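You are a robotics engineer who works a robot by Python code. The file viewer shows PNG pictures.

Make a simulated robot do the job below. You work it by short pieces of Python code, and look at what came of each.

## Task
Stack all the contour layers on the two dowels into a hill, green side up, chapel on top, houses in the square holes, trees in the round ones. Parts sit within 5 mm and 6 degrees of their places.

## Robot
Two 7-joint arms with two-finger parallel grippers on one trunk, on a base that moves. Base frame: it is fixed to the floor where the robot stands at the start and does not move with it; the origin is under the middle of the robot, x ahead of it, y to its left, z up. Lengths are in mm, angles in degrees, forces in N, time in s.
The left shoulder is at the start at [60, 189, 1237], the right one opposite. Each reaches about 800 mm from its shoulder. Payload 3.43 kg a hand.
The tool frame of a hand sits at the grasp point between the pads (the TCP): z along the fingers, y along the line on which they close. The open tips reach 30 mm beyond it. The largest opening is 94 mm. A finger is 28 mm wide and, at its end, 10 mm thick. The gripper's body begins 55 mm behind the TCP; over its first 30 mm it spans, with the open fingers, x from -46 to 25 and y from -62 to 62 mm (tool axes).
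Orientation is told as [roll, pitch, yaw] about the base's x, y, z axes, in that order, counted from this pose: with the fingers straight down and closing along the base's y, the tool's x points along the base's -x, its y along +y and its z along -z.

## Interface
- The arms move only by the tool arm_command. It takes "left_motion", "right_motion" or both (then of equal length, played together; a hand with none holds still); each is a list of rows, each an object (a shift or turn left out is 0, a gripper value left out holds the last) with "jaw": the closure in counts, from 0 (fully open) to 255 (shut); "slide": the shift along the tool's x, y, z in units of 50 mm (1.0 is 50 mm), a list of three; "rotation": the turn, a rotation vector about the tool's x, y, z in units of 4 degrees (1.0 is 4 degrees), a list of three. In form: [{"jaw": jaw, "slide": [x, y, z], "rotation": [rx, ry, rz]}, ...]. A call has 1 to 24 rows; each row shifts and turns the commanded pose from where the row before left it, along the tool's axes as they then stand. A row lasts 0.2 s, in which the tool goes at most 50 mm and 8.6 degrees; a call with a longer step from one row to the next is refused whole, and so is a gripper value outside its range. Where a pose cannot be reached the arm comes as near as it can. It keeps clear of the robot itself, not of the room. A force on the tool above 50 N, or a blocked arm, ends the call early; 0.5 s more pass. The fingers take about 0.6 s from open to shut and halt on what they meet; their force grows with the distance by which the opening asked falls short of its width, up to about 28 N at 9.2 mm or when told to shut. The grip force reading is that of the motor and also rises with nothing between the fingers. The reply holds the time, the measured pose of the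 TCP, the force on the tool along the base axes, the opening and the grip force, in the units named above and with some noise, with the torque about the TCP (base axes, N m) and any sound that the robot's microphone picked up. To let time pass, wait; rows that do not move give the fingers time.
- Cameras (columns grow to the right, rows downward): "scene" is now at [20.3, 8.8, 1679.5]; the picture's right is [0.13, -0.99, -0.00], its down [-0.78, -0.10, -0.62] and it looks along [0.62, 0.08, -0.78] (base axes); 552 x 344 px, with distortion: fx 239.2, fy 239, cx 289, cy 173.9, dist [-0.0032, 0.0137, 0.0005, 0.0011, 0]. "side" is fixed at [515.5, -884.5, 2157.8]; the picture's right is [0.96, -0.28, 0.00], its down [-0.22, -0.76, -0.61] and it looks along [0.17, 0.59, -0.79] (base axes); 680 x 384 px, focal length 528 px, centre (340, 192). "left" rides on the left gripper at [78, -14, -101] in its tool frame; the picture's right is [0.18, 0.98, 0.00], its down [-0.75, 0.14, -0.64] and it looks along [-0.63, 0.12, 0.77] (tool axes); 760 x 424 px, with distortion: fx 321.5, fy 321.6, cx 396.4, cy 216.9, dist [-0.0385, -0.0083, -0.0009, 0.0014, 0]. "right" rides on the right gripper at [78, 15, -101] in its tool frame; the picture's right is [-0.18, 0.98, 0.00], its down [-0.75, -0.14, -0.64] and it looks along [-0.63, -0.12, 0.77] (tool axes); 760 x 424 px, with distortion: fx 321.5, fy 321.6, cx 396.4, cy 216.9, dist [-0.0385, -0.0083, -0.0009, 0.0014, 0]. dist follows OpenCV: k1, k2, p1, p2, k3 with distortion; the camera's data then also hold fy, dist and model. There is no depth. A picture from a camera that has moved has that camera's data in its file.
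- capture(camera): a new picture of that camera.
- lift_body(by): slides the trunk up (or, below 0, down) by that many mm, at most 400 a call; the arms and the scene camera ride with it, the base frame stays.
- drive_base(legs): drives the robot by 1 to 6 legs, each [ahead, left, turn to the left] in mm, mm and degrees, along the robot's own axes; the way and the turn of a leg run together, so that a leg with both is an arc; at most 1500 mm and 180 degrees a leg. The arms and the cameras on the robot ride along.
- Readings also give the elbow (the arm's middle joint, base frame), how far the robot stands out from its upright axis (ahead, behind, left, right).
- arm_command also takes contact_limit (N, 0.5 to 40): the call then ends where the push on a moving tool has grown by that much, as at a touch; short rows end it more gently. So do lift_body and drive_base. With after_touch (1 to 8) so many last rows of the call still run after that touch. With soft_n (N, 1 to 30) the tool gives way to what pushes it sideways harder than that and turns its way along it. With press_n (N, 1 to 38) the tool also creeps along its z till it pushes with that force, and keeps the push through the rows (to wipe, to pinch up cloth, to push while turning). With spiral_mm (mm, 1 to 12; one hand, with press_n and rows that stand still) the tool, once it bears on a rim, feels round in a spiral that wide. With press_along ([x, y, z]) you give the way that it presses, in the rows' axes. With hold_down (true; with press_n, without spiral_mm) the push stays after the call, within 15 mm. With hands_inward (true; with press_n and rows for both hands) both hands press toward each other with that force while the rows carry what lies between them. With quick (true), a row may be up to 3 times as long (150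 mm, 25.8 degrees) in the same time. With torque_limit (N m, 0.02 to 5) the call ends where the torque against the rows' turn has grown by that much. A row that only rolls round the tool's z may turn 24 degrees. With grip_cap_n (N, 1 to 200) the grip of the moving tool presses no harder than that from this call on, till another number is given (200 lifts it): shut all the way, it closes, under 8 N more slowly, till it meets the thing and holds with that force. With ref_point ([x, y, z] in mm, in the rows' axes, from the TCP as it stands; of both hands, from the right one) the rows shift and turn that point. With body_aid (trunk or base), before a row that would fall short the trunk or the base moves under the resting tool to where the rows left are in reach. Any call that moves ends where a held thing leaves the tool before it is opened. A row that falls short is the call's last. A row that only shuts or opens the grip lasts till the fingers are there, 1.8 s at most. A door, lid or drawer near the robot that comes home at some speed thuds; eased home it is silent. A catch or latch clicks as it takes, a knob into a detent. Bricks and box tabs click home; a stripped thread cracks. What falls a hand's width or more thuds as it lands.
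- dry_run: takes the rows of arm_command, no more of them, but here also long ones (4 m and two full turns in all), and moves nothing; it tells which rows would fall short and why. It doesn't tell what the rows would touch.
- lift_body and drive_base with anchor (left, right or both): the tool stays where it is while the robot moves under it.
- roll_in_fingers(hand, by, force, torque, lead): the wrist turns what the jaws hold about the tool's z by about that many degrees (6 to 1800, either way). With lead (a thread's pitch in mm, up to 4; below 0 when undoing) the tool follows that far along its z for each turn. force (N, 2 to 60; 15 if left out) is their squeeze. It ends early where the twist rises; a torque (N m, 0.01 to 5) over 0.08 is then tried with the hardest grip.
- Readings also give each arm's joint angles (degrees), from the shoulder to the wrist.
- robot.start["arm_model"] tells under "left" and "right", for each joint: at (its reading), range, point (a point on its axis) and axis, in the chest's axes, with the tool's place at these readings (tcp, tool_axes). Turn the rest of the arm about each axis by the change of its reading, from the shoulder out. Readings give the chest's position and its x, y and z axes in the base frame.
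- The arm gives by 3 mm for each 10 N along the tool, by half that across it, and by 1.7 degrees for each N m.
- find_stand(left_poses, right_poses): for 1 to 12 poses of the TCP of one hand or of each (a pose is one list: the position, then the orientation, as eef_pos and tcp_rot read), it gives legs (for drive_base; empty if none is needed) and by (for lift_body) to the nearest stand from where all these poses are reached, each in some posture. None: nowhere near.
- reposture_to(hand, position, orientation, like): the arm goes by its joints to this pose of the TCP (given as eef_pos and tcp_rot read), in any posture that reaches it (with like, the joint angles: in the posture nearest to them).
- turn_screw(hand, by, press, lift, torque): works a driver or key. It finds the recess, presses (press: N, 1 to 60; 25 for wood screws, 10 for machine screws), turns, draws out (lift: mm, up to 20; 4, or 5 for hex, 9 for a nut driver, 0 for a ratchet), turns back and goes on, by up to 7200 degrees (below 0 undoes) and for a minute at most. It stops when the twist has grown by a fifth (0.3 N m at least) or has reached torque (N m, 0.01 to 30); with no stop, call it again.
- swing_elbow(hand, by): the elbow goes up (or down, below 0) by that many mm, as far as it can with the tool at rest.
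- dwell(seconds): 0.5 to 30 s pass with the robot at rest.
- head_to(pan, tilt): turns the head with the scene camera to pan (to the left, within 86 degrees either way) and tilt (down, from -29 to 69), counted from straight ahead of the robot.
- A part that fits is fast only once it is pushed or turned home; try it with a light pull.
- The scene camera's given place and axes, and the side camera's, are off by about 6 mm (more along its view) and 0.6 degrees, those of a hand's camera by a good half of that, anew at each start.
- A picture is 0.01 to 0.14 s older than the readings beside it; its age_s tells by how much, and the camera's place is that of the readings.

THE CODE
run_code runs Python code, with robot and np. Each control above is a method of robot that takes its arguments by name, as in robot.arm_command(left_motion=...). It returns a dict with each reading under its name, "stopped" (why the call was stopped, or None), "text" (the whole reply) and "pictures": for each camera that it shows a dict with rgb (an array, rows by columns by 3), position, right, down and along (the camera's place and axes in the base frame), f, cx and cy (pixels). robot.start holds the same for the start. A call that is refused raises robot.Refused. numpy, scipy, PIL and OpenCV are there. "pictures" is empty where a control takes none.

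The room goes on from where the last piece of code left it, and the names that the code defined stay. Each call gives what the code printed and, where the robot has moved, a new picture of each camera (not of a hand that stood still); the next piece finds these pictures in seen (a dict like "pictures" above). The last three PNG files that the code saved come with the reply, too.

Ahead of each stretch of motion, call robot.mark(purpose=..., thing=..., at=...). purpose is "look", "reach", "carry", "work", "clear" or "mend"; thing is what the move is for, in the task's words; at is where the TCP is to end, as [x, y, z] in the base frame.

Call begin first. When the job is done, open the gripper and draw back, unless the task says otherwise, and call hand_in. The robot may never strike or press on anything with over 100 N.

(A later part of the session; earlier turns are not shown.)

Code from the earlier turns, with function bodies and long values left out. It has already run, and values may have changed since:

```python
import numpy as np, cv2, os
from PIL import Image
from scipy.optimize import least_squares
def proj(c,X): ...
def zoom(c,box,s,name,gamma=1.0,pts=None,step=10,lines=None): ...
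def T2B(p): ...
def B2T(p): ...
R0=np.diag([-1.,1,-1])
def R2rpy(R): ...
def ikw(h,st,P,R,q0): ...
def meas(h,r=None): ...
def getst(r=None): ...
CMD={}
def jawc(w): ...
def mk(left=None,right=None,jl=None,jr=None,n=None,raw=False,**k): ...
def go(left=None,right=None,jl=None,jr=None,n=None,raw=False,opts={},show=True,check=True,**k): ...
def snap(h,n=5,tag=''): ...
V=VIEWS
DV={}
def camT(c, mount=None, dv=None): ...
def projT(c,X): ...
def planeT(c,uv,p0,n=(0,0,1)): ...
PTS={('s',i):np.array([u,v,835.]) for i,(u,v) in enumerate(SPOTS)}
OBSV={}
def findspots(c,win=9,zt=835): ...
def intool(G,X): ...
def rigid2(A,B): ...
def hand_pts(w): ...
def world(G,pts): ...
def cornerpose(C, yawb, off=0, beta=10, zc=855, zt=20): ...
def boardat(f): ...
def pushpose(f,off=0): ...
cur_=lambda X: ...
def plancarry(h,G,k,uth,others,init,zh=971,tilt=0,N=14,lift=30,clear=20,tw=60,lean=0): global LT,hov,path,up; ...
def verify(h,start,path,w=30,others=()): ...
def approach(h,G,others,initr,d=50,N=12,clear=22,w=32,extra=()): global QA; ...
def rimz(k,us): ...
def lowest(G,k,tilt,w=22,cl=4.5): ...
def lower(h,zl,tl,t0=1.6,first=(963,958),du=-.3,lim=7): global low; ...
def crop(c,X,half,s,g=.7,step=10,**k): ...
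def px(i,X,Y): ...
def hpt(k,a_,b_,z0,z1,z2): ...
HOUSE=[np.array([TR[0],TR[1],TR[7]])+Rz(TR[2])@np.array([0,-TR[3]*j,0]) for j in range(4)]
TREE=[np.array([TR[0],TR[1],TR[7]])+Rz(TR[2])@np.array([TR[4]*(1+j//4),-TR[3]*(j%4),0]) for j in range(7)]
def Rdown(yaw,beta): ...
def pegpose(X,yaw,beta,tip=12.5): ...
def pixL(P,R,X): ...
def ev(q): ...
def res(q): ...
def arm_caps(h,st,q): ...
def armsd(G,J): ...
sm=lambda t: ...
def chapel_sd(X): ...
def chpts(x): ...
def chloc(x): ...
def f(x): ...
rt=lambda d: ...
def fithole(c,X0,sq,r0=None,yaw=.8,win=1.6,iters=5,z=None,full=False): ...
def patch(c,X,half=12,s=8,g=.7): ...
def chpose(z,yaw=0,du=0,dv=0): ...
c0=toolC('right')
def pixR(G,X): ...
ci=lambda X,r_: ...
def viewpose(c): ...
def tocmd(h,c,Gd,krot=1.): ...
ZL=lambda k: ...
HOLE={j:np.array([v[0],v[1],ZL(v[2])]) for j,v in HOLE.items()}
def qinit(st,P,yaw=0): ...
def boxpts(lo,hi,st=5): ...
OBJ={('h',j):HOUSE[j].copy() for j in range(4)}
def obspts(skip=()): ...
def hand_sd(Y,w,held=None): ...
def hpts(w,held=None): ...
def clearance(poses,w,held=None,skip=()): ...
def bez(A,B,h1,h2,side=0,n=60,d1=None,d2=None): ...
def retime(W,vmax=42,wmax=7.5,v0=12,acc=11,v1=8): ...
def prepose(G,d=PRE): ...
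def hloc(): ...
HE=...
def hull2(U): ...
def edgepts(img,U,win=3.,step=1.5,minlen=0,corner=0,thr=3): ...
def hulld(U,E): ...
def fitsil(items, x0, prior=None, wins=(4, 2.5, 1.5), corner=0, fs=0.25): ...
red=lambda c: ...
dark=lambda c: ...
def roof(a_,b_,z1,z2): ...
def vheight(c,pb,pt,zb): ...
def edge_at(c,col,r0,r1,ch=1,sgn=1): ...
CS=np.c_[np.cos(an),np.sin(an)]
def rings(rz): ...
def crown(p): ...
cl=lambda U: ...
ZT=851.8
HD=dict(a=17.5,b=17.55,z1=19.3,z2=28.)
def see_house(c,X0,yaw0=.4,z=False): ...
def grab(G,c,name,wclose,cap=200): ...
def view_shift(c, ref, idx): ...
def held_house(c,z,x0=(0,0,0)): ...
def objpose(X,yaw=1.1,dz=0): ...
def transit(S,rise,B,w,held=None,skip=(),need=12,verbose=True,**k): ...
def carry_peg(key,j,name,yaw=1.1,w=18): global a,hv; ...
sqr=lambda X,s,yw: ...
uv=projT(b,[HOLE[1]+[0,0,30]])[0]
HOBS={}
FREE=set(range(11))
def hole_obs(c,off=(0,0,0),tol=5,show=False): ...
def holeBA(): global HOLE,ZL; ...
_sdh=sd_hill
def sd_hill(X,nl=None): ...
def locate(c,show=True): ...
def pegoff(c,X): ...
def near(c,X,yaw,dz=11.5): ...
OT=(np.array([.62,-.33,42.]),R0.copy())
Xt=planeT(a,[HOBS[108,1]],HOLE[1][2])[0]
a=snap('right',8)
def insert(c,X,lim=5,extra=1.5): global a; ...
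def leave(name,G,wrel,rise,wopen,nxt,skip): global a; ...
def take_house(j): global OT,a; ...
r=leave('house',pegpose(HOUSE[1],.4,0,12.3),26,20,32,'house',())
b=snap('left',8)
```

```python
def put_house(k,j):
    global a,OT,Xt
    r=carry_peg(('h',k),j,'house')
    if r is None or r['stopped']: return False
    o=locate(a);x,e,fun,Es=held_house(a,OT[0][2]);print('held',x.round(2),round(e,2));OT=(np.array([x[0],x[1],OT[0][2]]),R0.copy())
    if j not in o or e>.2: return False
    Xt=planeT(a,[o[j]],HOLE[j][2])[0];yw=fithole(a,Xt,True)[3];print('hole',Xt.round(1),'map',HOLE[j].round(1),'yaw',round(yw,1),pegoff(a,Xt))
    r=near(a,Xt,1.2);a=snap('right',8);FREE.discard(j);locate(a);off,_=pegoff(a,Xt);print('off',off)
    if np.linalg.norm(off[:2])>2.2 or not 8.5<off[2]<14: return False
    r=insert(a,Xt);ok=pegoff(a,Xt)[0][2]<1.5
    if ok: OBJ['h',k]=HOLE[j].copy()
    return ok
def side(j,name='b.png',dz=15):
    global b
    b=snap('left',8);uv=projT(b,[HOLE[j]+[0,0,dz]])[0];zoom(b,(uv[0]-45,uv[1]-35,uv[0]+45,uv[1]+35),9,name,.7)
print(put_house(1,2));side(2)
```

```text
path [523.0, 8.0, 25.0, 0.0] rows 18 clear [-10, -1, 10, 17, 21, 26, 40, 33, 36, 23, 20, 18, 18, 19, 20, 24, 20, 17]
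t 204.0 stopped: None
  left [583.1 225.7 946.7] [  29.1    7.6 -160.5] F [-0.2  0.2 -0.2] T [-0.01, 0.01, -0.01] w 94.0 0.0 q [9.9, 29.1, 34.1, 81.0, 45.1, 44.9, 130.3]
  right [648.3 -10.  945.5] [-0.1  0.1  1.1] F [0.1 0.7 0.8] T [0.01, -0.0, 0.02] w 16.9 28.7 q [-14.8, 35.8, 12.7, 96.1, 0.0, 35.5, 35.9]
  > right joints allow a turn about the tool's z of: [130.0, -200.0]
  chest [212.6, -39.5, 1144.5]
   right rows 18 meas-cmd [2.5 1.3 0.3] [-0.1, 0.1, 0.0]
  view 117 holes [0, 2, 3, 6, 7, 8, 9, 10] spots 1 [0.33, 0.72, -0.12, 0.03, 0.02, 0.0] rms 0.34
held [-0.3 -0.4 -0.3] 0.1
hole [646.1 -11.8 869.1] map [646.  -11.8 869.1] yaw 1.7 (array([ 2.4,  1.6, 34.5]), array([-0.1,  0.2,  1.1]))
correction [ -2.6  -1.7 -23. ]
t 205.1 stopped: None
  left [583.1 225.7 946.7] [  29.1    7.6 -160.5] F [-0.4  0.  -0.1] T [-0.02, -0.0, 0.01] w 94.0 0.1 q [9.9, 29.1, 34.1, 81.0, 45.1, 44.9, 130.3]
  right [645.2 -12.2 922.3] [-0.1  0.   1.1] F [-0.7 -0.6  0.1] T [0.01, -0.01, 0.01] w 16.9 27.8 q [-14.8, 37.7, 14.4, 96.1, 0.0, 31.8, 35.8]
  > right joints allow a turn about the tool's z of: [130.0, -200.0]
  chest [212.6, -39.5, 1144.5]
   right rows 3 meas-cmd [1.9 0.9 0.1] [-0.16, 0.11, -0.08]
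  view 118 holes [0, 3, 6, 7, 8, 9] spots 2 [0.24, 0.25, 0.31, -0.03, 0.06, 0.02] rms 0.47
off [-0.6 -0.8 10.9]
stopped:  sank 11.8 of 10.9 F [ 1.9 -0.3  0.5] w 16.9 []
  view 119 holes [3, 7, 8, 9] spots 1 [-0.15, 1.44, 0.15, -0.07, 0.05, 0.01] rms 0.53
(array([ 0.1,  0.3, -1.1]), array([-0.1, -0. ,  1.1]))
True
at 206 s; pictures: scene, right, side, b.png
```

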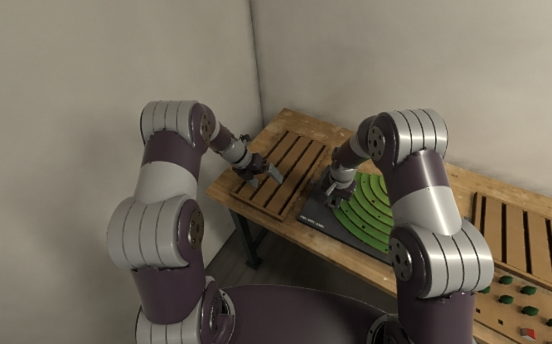

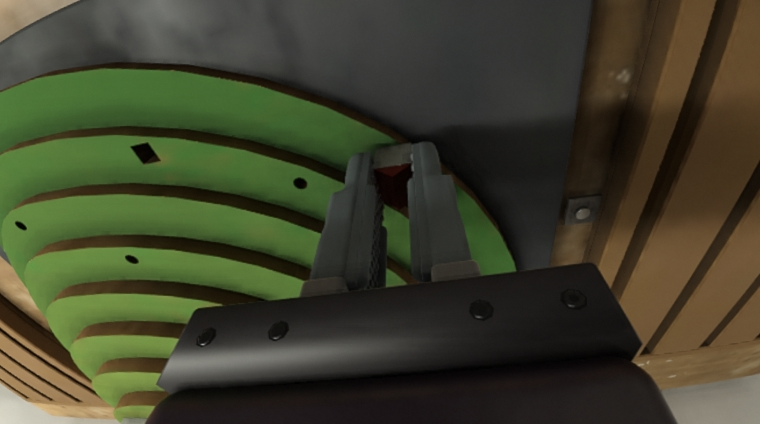

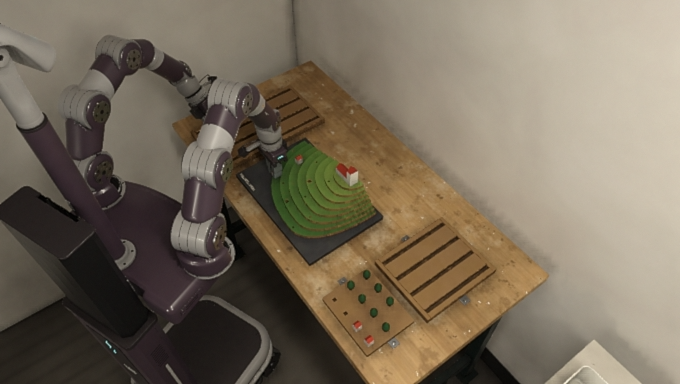

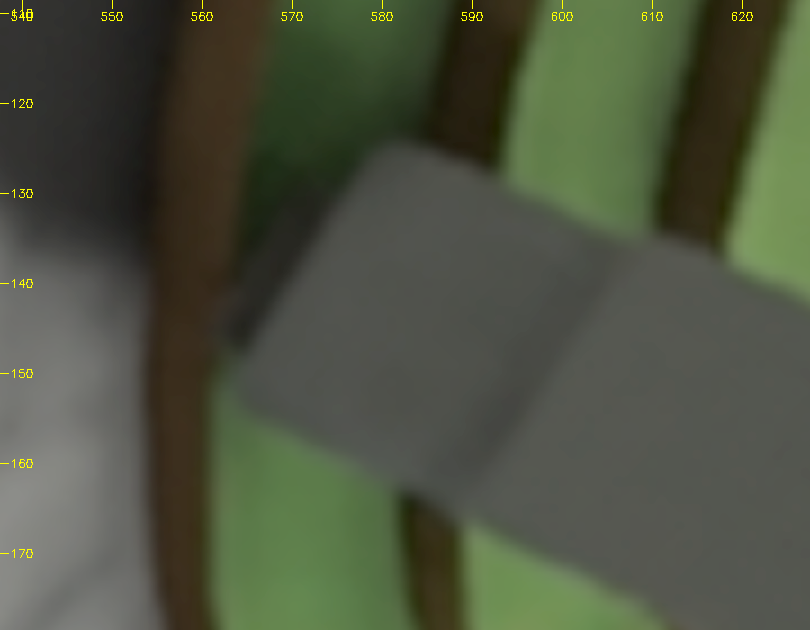

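```python
r=leave('house',pegpose(HOUSE[2],.4,0,12.3),26,20,32,'house',());side(2)
if r and r['stopped'] is None: print(take_house(2))
```

```text
path [574.0, 35.0, 0.0, 0.0] rows 18 clear [4, 7, 14, 30, 32, 32, 34, 37, 38, 47, 60, 56, 26, 23, 28, 28, 27, 28]
stopped None q [74.2, 30.6, 18.4, 101.6, 0.1, 29.4, -52.7] t 211.2
house [ 548.9 -568.7  851.8] 0.5 0.07 69
correction [ -1.   -0.3 -39.4]
t 212.9 stopped: None
  left [583.9 223.9 946.3] [  29.1    7.6 -160.5] F [ 0.5  0.4 -0.8] T [-0.01, -0.02, 0.02] w 94.0 0.1 q [9.9, 29.4, 34.0, 80.8, 45.0, 45.0, 130.5]
  right [ 549.3 -568.3  895.7] [-0.2  0.3  0.1] F [ 0.2 -0.5  1.4] T [-0.02, -0.0, 0.01] w 17.2 28.4 q [74.3, 35.2, 20.8, 99.8, -0.4, 24.1, -51.9]
  > right joints allow a turn about the tool's z of: [220.0, -120.0]
  chest [213.6, -41.7, 1144.6]
   right rows 5 meas-cmd [ 1.2  0.5 -1. ] [-0.12, 0.38, -0.19]
in tool [ 0.  -0.2 43.7] [-1.1 -0.4 -0.1] 0.09
True
at 213 s; pictures: scene, right, side, b.png, a.png
```

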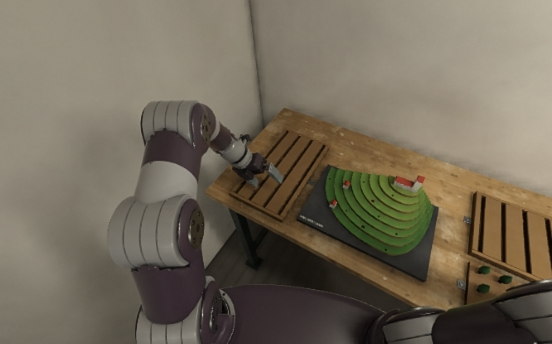

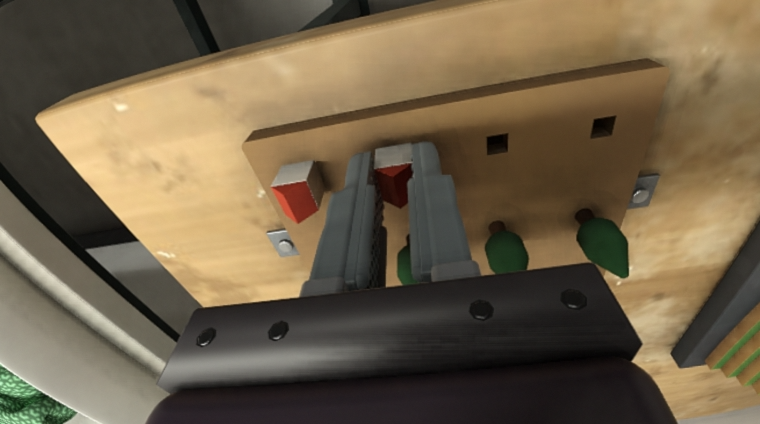

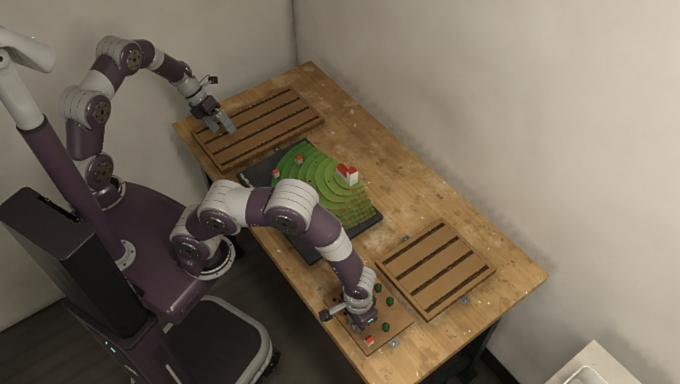

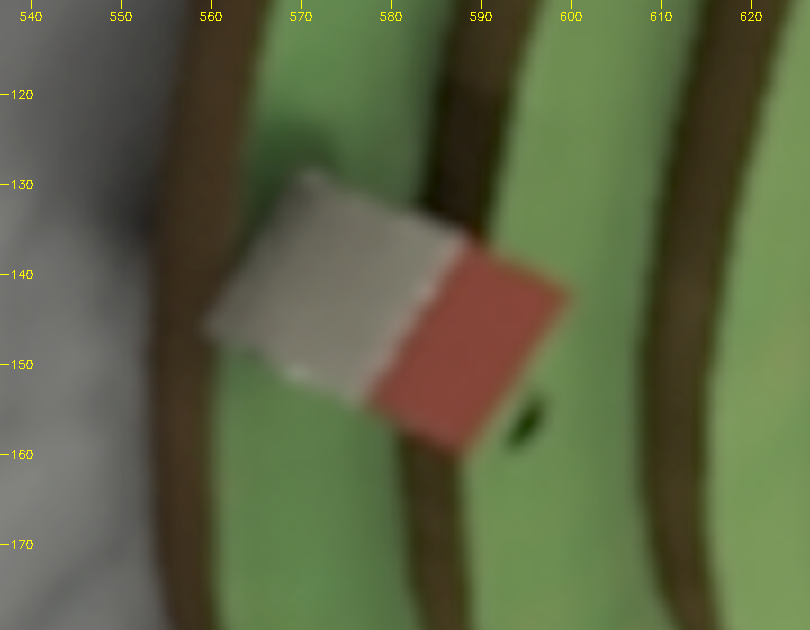

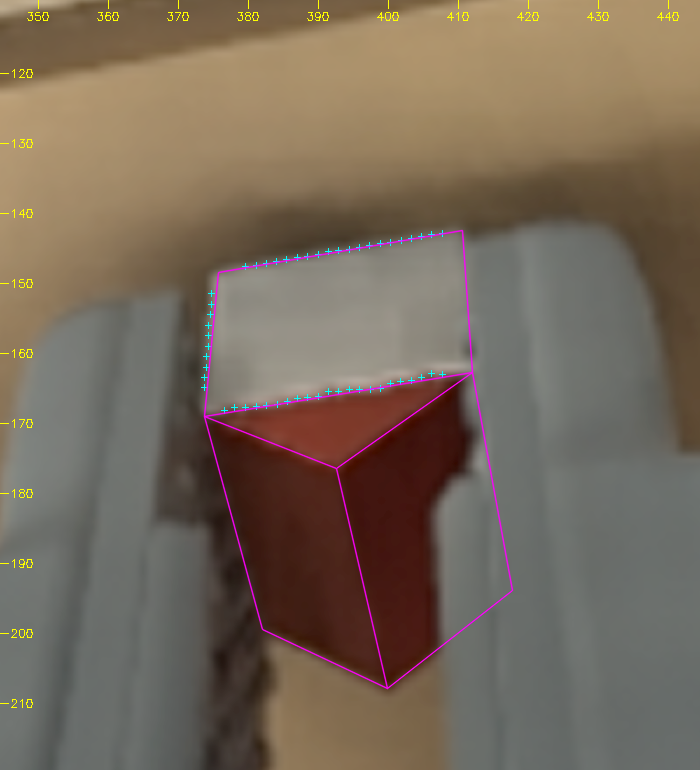

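```python
def trayhole(c,X0,sq):
    cc=camT(c);sh=sqr(np.zeros(3),10,.4)[:4] if sq else np.c_[3.25*CS,np.zeros(40)]
    fun=lambda x:proj(cc,T2B(X0+[x[0],x[1],0]+sh*x[2]))
    x,e,Es=fitsil([(dark(c),fun,None)],[0,0,1],wins=(5,3,1.5),corner=2 if sq else 0);return X0+[x[0],x[1],0],x[2],e
def tray_dz(c,empty,standing):
    Xs={j:trayhole(c,HOUSE[j],True)[0] for j in empty};Xs.update({j:see_house(c,HOUSE[j])[0] for j in standing});js=sorted(Xs)
    p=np.polyfit(js,[Xs[j][1] for j in js],1)[0];h=B2T(camT(c)['position'])[2]-ZT;return -p,h*(1-50.1/-p)
for i,em,stn in((105,[],[0,1,2,3]),(107,[],[1,2,3])): print(i,tray_dz(V[i],em,stn))
ids=[c['id'] for c in V if c['id']>112 and c['name']=='right' and c['meas'][0][1]<-400];print(ids)
for i,em,stn in zip(ids,([0],[0],[0,1],[0,1]),([1,2,3],[2,3],[2,3],[3])): p,dz=tray_dz(V[i],em,stn);print(i,round(p,2),round(dz,2),'TCP above tray',(viewpose(V[i])[0][2]-ZT-dz).round(2))
```

```text
105 (np.float64(50.12533242799643), np.float64(0.09412120229163135))
107 (np.float64(50.18917970299315), np.float64(0.2545317621264881))
[114, 116, 121, 123]
114 50.58 1.76 TCP above tray 82.01
116 50.6 1.41 TCP above tray 40.78
121 50.25 0.54 TCP above tray 81.13
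123 50.58 1.37 TCP above tray 42.29
at 213 s; pictures: none, as the robot has not moved
```

```python
FACE=np.array([[-8.85,y,z] for y in(-9,9) for z in(-.65,18.65)])
x,e,fun,Es=held_house(a,42.3);OT=(np.array([x[0],x[1],42.3]),R0.copy());print(OT[0])
print(put_house(2,0));side(0)
```

```text
[-0.7 -0.3 42.3]
path [483.0, 8.0, 0.0, 30.0] rows 17 clear [-8, 0, 12, 21, 24, 17, 17, 46, 53, 54, 37, 27, 21, 21, 19, 18, 18]
t 217.3 stopped: None
  left [583.5 224.8 945.2] [  29.1    7.6 -160.5] F [0.2 0.5 0.3] T [0.01, -0.04, -0.01] w 94.0 0.1 q [9.9, 28.4, 36.8, 79.0, 45.0, 45.0, 130.4]
  right [ 701.7 -122.2  985.7] [0.1 0.1 1.1] F [-1.  -0.4 -0.9] T [-0.02, 0.01, -0.01] w 17.2 28.0 q [2.4, 30.0, 13.3, 96.8, 0.2, 39.9, 18.5]
  > right joints allow a turn about the tool's z of: [150.0, -190.0]
  chest [213.4, -39.9, 1147.9]
   right rows 17 meas-cmd [0.4 0.9 0.3] [0.1, 0.1, -0.0]
  view 124 holes [0, 5, 6, 7, 9] spots 6 [0.06, 0.91, -0.01, -0.04, 0.01, -0.12] rms 0.84
held [-0.8 -0.2 -0.4] 0.08
hole [ 702.2 -123.3  909.1] map [ 702.1 -123.4  909.1] yaw 2.1 (array([ 1.4,  1.1, 34.1]), array([0. , 0.1, 1. ]))
correction [ -1.5  -1.1 -22.6]
t 218.3 stopped: None
  left [583.5 224.8 945.3] [  29.1    7.6 -160.5] F [-0.6 -0.3  0.5] T [0.03, -0.0, 0.02] w 94.0 0.1 q [9.9, 28.3, 36.8, 79.0, 45.0, 45.0, 130.4]
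  right [ 700.7 -122.6  962.4] [0.  0.1 1.1] F [-0.9 -0.  -0.1] T [0.01, 0.01, -0.01] w 17.2 27.9 q [2.5, 32.0, 14.9, 96.7, 0.1, 36.3, 18.5]
  > right joints allow a turn about the tool's z of: [150.0, -190.0]
  chest [213.4, -39.8, 1147.9]
   right rows 3 meas-cmd [ 0.7  1.7 -0.4] [0.0, 0.16, -0.16]
  view 125 holes [5, 6, 7, 9] spots 3 [0.39, 0.21, 0.02, -0.06, -0.04, -0.12] rms 0.67
off [ 0.1  0.2 10.9]
stopped: stopped in row 4 (right hand): sank 10.4 of 10.91 F [ 0.2  0.8 -0.2] w 17.2 []
  view 126 holes [5, 6, 7, 9] spots 3 [0.69, 0.78, -0.25, -0.06, -0.03, -0.14] rms 0.82
(array([ 0. , -0.3,  0.1]), array([-0. ,  0.1,  0.9]))
True
at 220 s; pictures: scene, right, side, b.png
```

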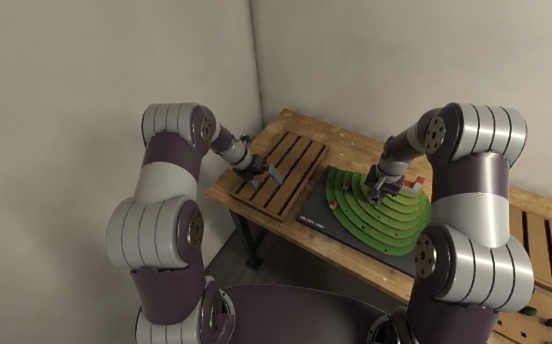

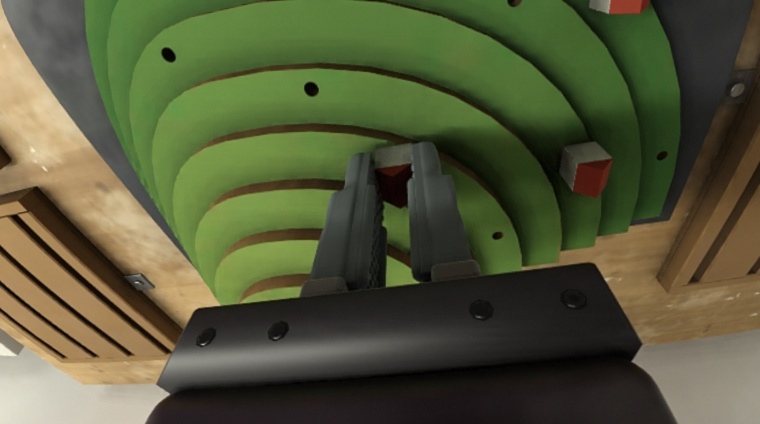

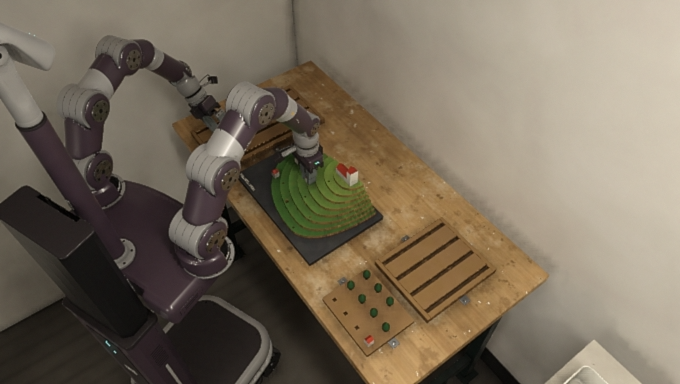

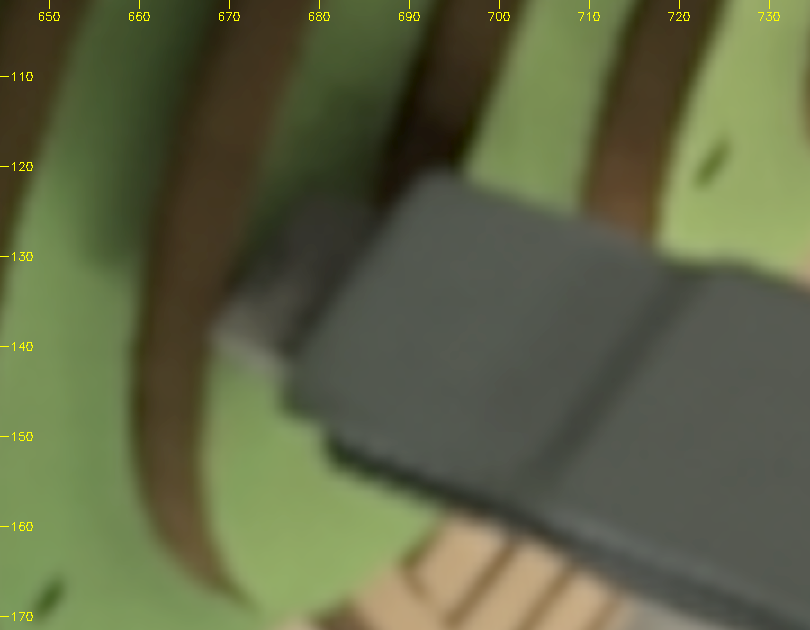

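```python
def take_house(j):
    global a,OT
    X,yw,e,n_=see_house(a,HOUSE[j]);dz=tray_dz(a,range(j),range(j,4))[1];print('house',X.round(1),round(yw,1),round(e,2),n_,'dz',round(dz,1))
    if e>.2 or np.linalg.norm(X-HOUSE[j])>4: return False
    r=grab(pegpose(X+[0,0,np.clip(dz,0,2)],yw,0,12.),a,'house',26);a=snap('right',8);dz=tray_dz(a,range(j),range(j+1,4))[1];z=viewpose(a)[0][2]-ZT-dz
    x,e,fun,Es=held_house(a,z);OT=(np.array([x[0],x[1],z]),R0.copy());print('in tool',OT[0].round(2),round(e,2),'dz',round(dz,1))
    zoom(a,(345,110,445,220),7,'a.png',.7,pts=Es[0],lines=[proj(c0,OT[0]+np.array([hloc()[i],hloc()[k]])@R0.T) for i,k in HE]);return 16.5<r['right_grip_width']<18.2
HD.update(z1=18.2,z2=27.)
r=leave('house',pegpose(HOUSE[3],.4,0,13),26,20,32,'house',());side(0)
if r and r['stopped'] is None: print(take_house(3))
```

```text
path [524.0, 20.0, 0.0, 0.0] rows 17 clear [4, 8, 12, 25, 37, 42, 50, 66, 80, 48, 31, 26, 24, 25, 30, 29, 29]
stopped None q [78.4, 36.7, 16.8, 91.1, 0.2, 35.4, -57.0] t 225.0
house [ 550.1 -618.8  851.8] 0.3 0.12 70 dz 1.8
correction [ -0.9   0.8 -40.1]
t 226.6 stopped: None
  left [583.7 223.  946. ] [  29.     7.6 -160.4] F [-0.4 -0.1  0.3] T [-0.02, 0.03, 0.01] w 94.0 0.1 q [9.9, 28.6, 36.6, 78.7, 44.9, 45.1, 130.6]
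  right [ 550.2 -617.5  896.3] [-0.3  0.   0.3] F [-0.7  0.1  1.2] T [-0.02, 0.02, -0.02] w 16.9 28.4 q [78.2, 40.9, 19.0, 89.7, -0.1, 30.1, -56.3]
  > right joints allow a turn about the tool's z of: [230.0, -110.0]
  chest [212.2, -40.4, 1147.0]
   right rows 5 meas-cmd [ 1.8  0.2 -0.4] [-0.2, 0.01, 0.1]
in tool [ 0.4 -0.4 42.8] 0.1 dz 1.2
True
at 227 s; pictures: scene, right, side, b.png, a.png
```

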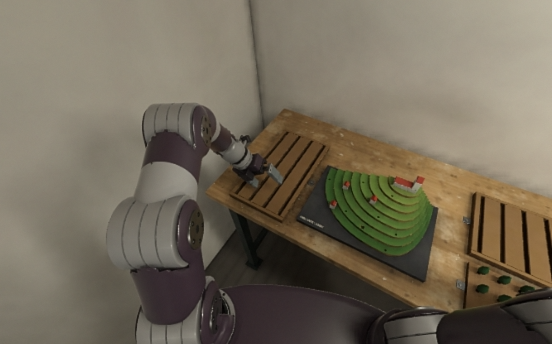

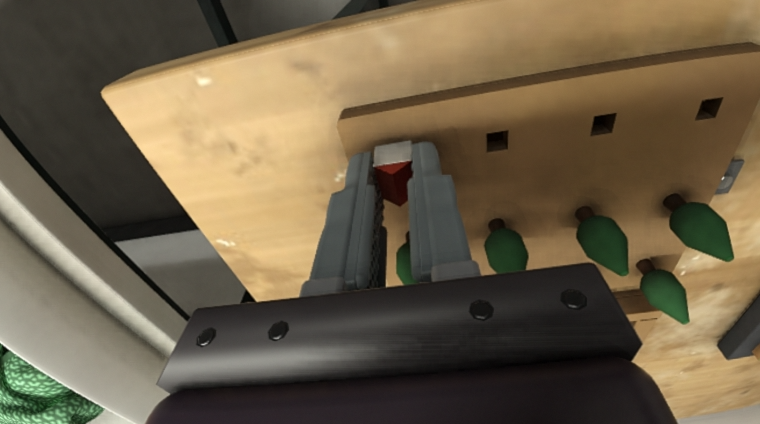

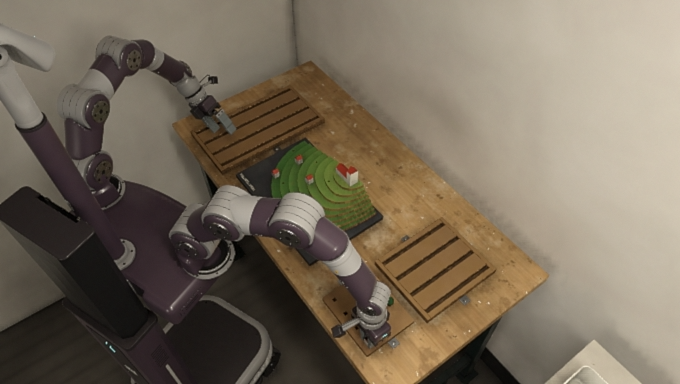

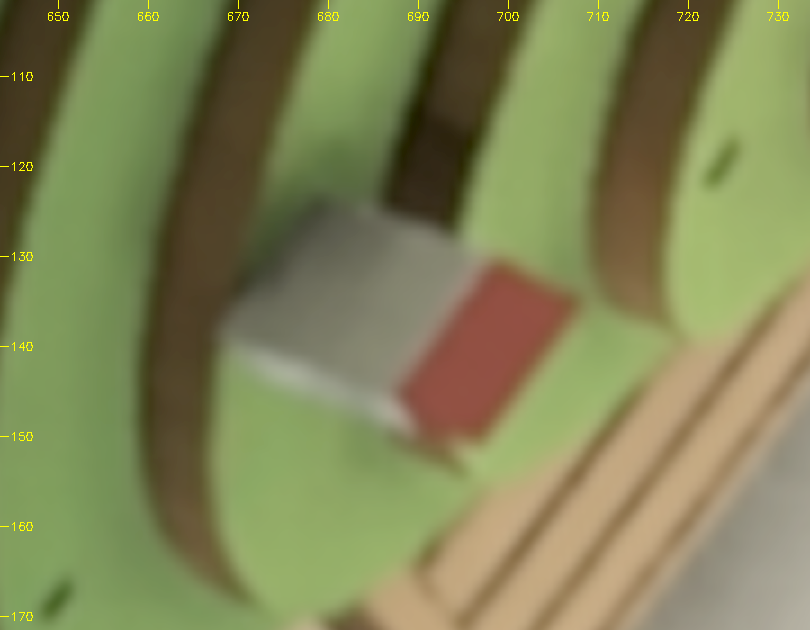

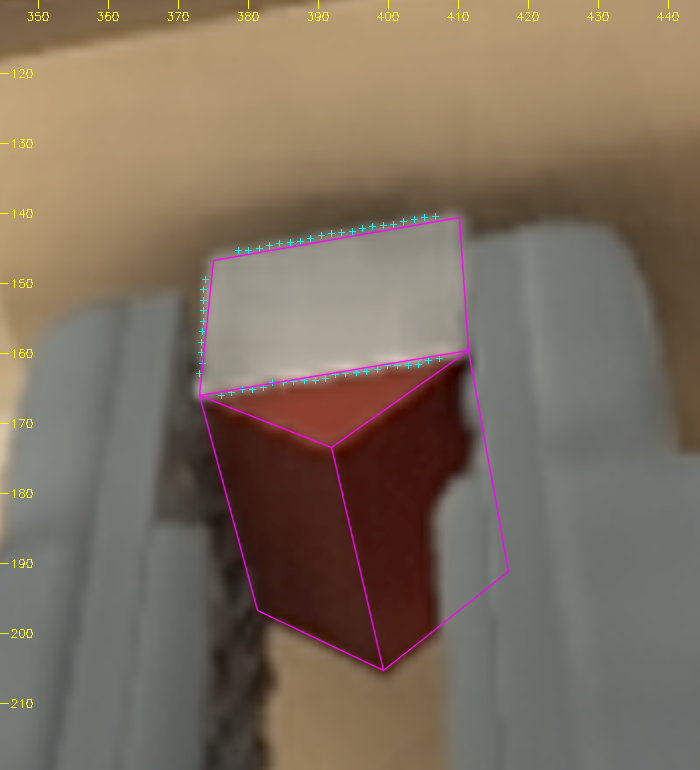

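```python
V_tray=a
print(put_house(3,3));side(3)
```

```text
path [498.0, 8.0, 0.0, 0.0] rows 18 clear [-8, 0, 11, 18, 22, 20, 16, 15, 33, 39, 37, 32, 21, 20, 18, 17, 17, 17]
t 231.2 stopped: None
  left [584.  224.9 946.3] [  29.1    7.6 -160.4] F [-0.1  0.5  0.4] T [0.01, 0.06, 0.02] w 94.0 0.1 q [9.9, 28.4, 36.7, 78.9, 45.0, 45.1, 130.5]
  right [ 616.9 -127.8  955.1] [-0.1 -0.3  1.1] F [-0.4 -0.4  0.4] T [0.03, 0.01, -0.01] w 16.9 27.6 q [-2.0, 18.4, 24.6, 111.6, -0.4, 25.1, 23.4]
  > right joints allow a turn about the tool's z of: [150.0, -190.0]
  chest [212.5, -38.6, 1149.1]
   right rows 18 meas-cmd [ 1.3 -1.3 -0.8] [-0.09, -0.3, -0.0]
  view 131 holes [3, 6, 8, 9, 10] spots 2 [-0.04, 1.26, 0.07, -0.04, -0.0, -0.1] rms 0.52
held [ 0.2 -0.3 -0.3] 0.12
hole [ 615.1 -126.8  879.1] map [ 615.2 -126.9  879.1] yaw 1.7 (array([ 1.2, -0.4, 33.2]), array([-0.1, -0.3,  1.1]))
correction [ -1.    0.3 -21.7]
t 232.3 stopped: None
  left [583.9 224.8 946.4] [  29.1    7.6 -160.4] F [ 1.1  0.2 -0.4] T [0.04, 0.01, 0.02] w 94.0 0.1 q [9.9, 28.4, 36.7, 78.9, 45.0, 45.0, 130.5]
  right [ 615.3 -127.5  933.5] [0.4 0.1 1.2] F [-0.2 -0.7  0.9] T [0.0, 0.01, 0.0] w 16.9 28.1 q [-1.8, 21.2, 26.4, 110.7, 0.8, 21.6, 22.2]
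  > right joints allow a turn about the tool's z of: [150.0, -190.0]
  chest [212.5, -38.7, 1149.1]
   right rows 3 meas-cmd [ 0.7 -1.3 -0.6] [0.32, -0.08, -0.01]
  view 132 holes [6, 8, 9, 10] spots 2 [0.54, 1.05, -0.13, -0.11, -0.02, -0.07] rms 0.5
off [-0.2  0.1 11.3]
stopped: stopped in row 4 (right hand): sank 5.0 of 11.27 F [0.  0.3 0.8] w 16.9 []
  view 133 holes [6, 8, 9, 10] spots 2 [0.59, 0.94, -0.35, -0.09, -0.05, -0.12] rms 0.51
(array([ 0.7, -0. ,  6.3]), array([0.2, 0. , 1. ]))
False
at 234 s; pictures: scene, right, side, b.png
```

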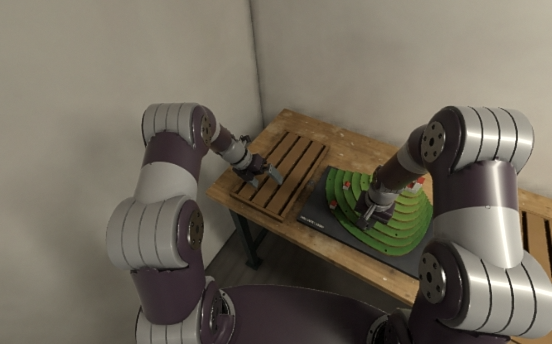

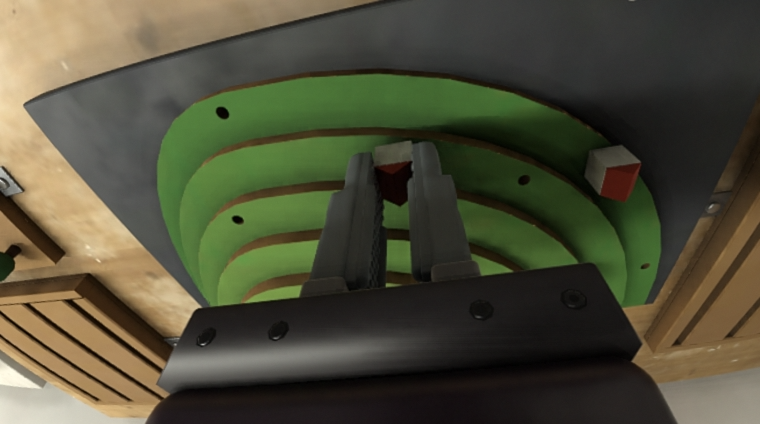

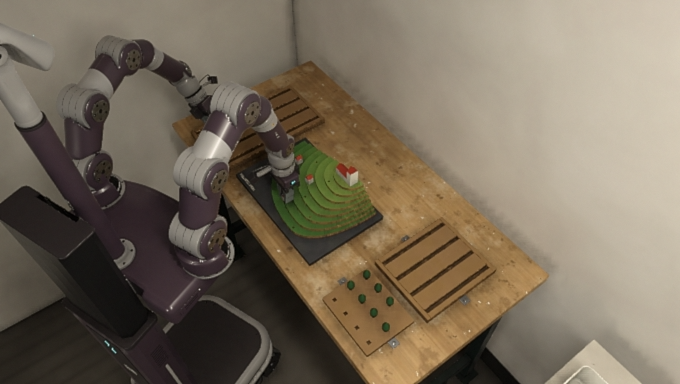

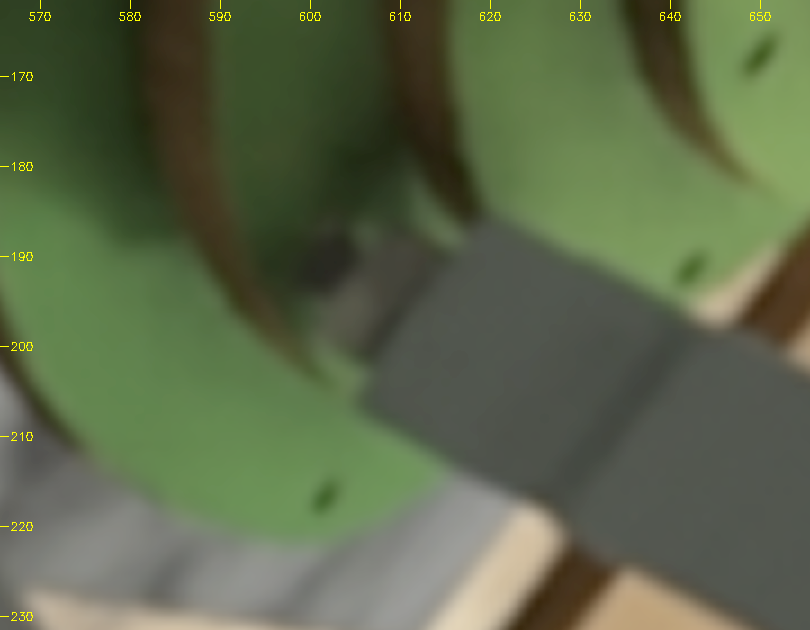

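```python
for i in (130,131,132,133):
    if V[i]['name']=='right':
        x,e,fun,Es=held_house(V[i],OT[0][2]);print(i,x.round(2),round(e,2))
L=[proj(c0,OT[0]+np.array([hloc()[i],hloc()[k]])@R0.T) for i,k in HE]
Image.fromarray(np.hstack([zoom(V[i],(355,120,430,215),10,None,.55,lines=L+[projT(V[i],sqr(Xt,10,1.5))]) for i in (132,133)])).save('a.png')
```

```text
130 [ 0.4 -0.4  0.1] 0.1
131 [ 0.2 -0.3 -0.3] 0.12
132 [ 0.3 -0.3 -0.1] 0.14
133 [ 0.3 -0.2 -0.2] 0.16
at 234 s; pictures: a.png
```

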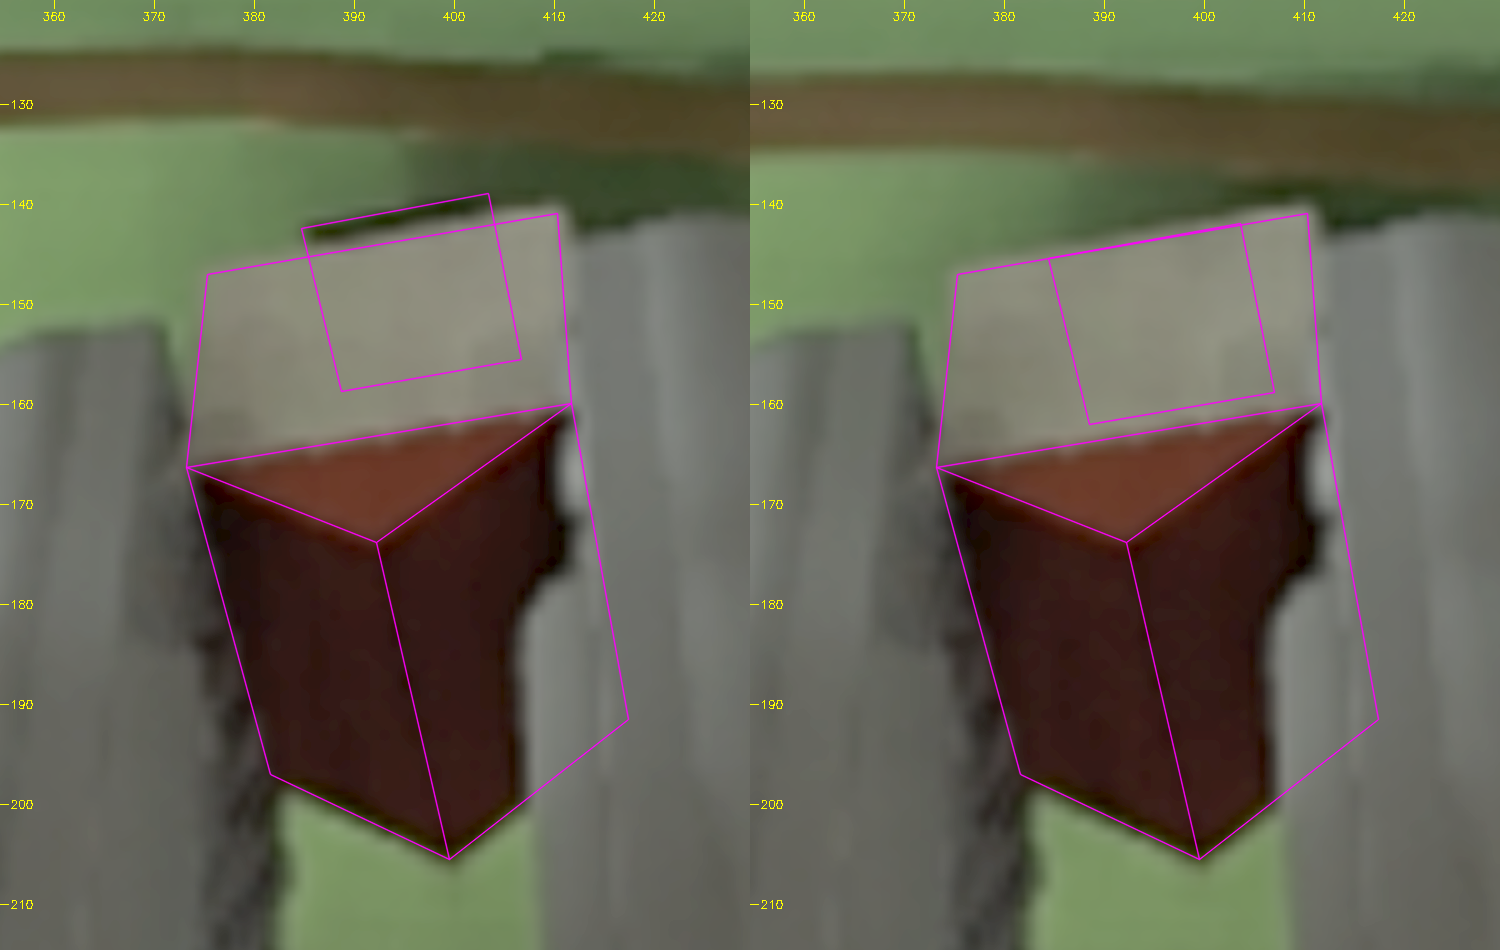

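```python
def reinsert(c,X,lim=5,gain=1.1):
    global a
    off,_=pegoff(c,X);P0,Rc_=CMD['right'];z0=meas('right')[0][2];h=off[2];d=-off[:2]*gain
    w=[(P0+[d[0],d[1],-dz],Rc_) for dz in (0,1,h-2.5,h+1.5)]
    r=go(raw=True,right=w,opts=dict(contact_limit=lim),show=False);print('stopped:',(r['stopped'] or '')[:30],'sank',round(z0-meas('right')[0][2],1),'of',h,'F',B2T(r['right_force']).round(1))
    a=snap('right',8);locate(a);print(pegoff(a,X));return r
robot.mark(purpose='work',thing='house',at=list(T2B(objpose(Xt)[0])))
r=reinsert(a,Xt);side(3)
```

```text
stopped: stopped in row 4 (right hand): sank 7.1 of 6.28 F [-0.4 -0.2  0.3]
  view 135 holes [6, 8, 9, 10] spots 2 [0.2, 1.15, -0.1, -0.12, -0.03, -0.11] rms 0.56
(array([ 0.2,  0.5, -0.7]), array([ 0.2, -0. ,  1.1]))
at 235 s; pictures: scene, right, side, b.png
```

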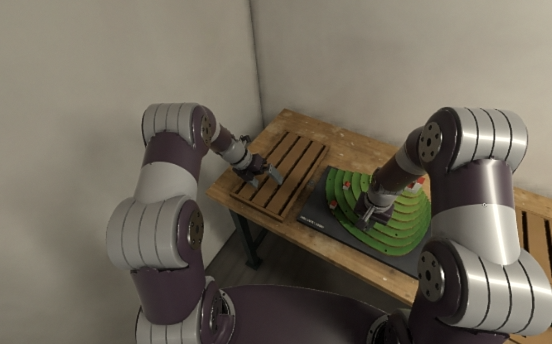

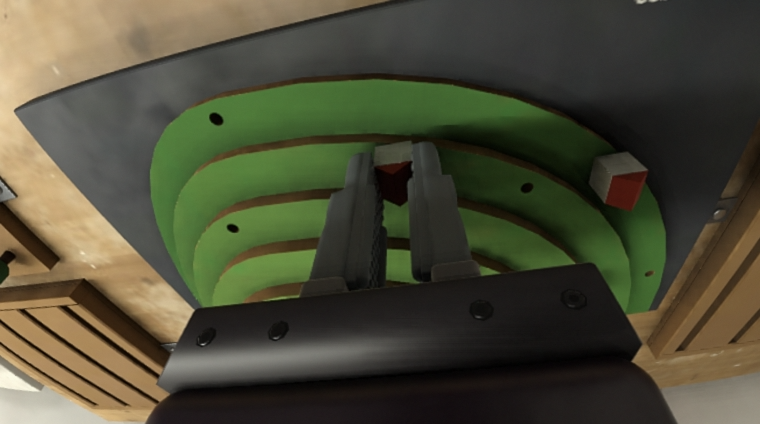

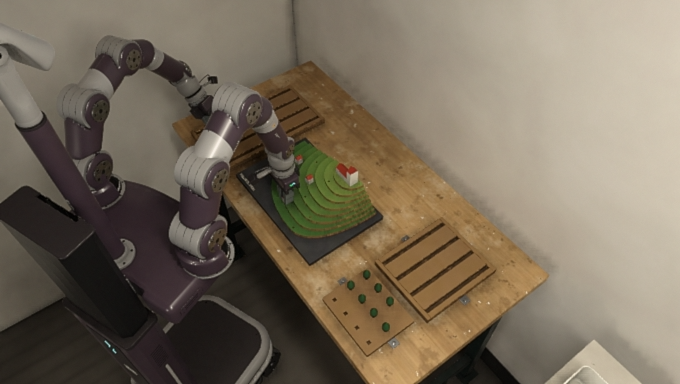

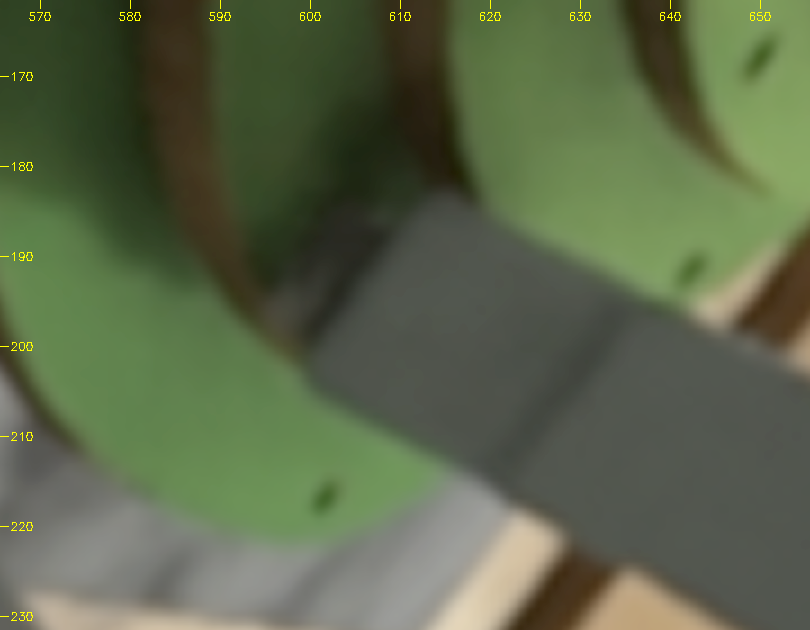

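```python
OBJ['h',3]=HOLE[3].copy();ZT2=853.
gr=lambda c:c['rgb'][...,1].astype(float)-c['rgb'][...,0]
lst=[(93,4),(91,4),(105,2),(105,3),(105,0),(104,0),(104,2),(104,3),(130,0),(130,1),(130,4),(123,0)];vids=sorted({i for i,j in lst});items=[]
for i,j in lst:
    c=V[i];cc=camT(c);k=vids.index(i)
    items.append((dark(c),(lambda x,cc=cc,j=j,k=k:proj(cc,T2B(np.r_[TREE[j][:2]+x[7:9],ZT2]+x[11+3*k:14+3*k]+crown(x[:7])))),None))
    items.append((dark(c),(lambda x,cc=cc,j=j,k=k:proj(cc,T2B(np.r_[TREE[j][:2]+x[7:9],ZT2]+x[11+3*k:14+3*k]+rings([(x[9],x[10]),(x[9],12)])))),None))
def outside(fun,x,m=1.5): 
    U=fun(x);return lambda E:hulld(U,E)>m
x0=np.r_[7,12,9.9,16,28,1.9,45,.3,-.8,4,0,np.zeros(3*len(vids))]
for it in range(2):
    its=[(im,f_,outside(items[n+1][1],x0,0) if n%2==0 else outside(items[n-1][1],x0)) for n,(im,f_,_) in enumerate(items)]
    x0,e,Es=fitsil(its,x0,prior=lambda x:np.r_[x[11:]*np.tile([.3,.3,.5],len(vids)),x[10]*5],wins=(4,2.5,1.5))
x=x0;print(x[:11].round(2),x[11:].reshape(-1,3).round(1).tolist(),e);TP=x[:7].copy();RTRK=x[9]
n_=[k for k,l in enumerate(lst) if l[0]==130]
zoom(V[130],(560,180,750,335),7,'a.png',.55,step=20,lines=[cl(items[2*k+m][1](x)) for k in n_ for m in(0,1)])
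st=getst()
for t,h,be in((4,6,6),(5,5,5),(6,4,0),(0,8,0),(1,7,0),(2,9,0),(3,10,-5)):
    o=[]
    for X,dz in((TREE[t],0),(HOLE[h],0),(HOLE[h],34)):
        G=pegpose(X+[0,0,dz],0,be,14);q,e=ikw('right',st,*G,qinit(st,G[0]));o.append((round(q[4]),round(q[5]),round(e,1)))
    G=pegpose(HOLE[h],0,be,14);print(t,h,be,o,'hill',sd_hill(world(G,hpts(28))).min().round(1),'objs',hand_sd((obspts()-G[0])@G[1],28).min().round(0))
```

```text
[ 8.  12.2 10.4 16.2 28.1  1.9 46.1  0.   0.   4.6  0. ] [[0.1, 0.3, 0.0], [-0.0, 0.3, 0.3], [-0.1, 0.1, 0.1], [-0.1, -0.7, -0.8], [-0.0, -0.2, 0.2], [0.1, -0.0, 0.3]] 0.10362444405531335
4 6 6 [(11, 17, np.float64(0.0)), (-5, 43, np.float64(0.0)), (-5, 46, np.float64(0.2))] hill 2.5 objs 31.0
5 5 5 [(8, 23, np.float64(0.1)), (-3, 39, np.float64(0.0)), (-3, 43, np.float64(0.0))] hill 4.0 objs 25.0
6 4 0 [(0, 36, np.float64(0.1)), (0, 40, np.float64(0.0)), (0, 45, np.float64(0.0))] hill 4.2 objs 22.0
0 8 0 [(0, 17, np.float64(0.0)), (0, 26, np.float64(0.0)), (0, 31, np.float64(0.0))] hill 4.0 objs 17.0
1 7 0 [(0, 23, np.float64(0.1)), (0, 25, np.float64(0.0)), (0, 31, np.float64(0.0))] hill 4.3 objs 17.0
2 9 0 [(0, 29, np.float64(0.1)), (0, 18, np.float64(0.1)), (0, 24, np.float64(0.0))] hill 4.3 objs 65.0
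3 10 -5 [(-6, 41, np.float64(0.1)), (4, 14, np.float64(0.0)), (3, 20, np.float64(0.1))] hill 5.8 objs 49.0
at 235 s; pictures: a.png
```

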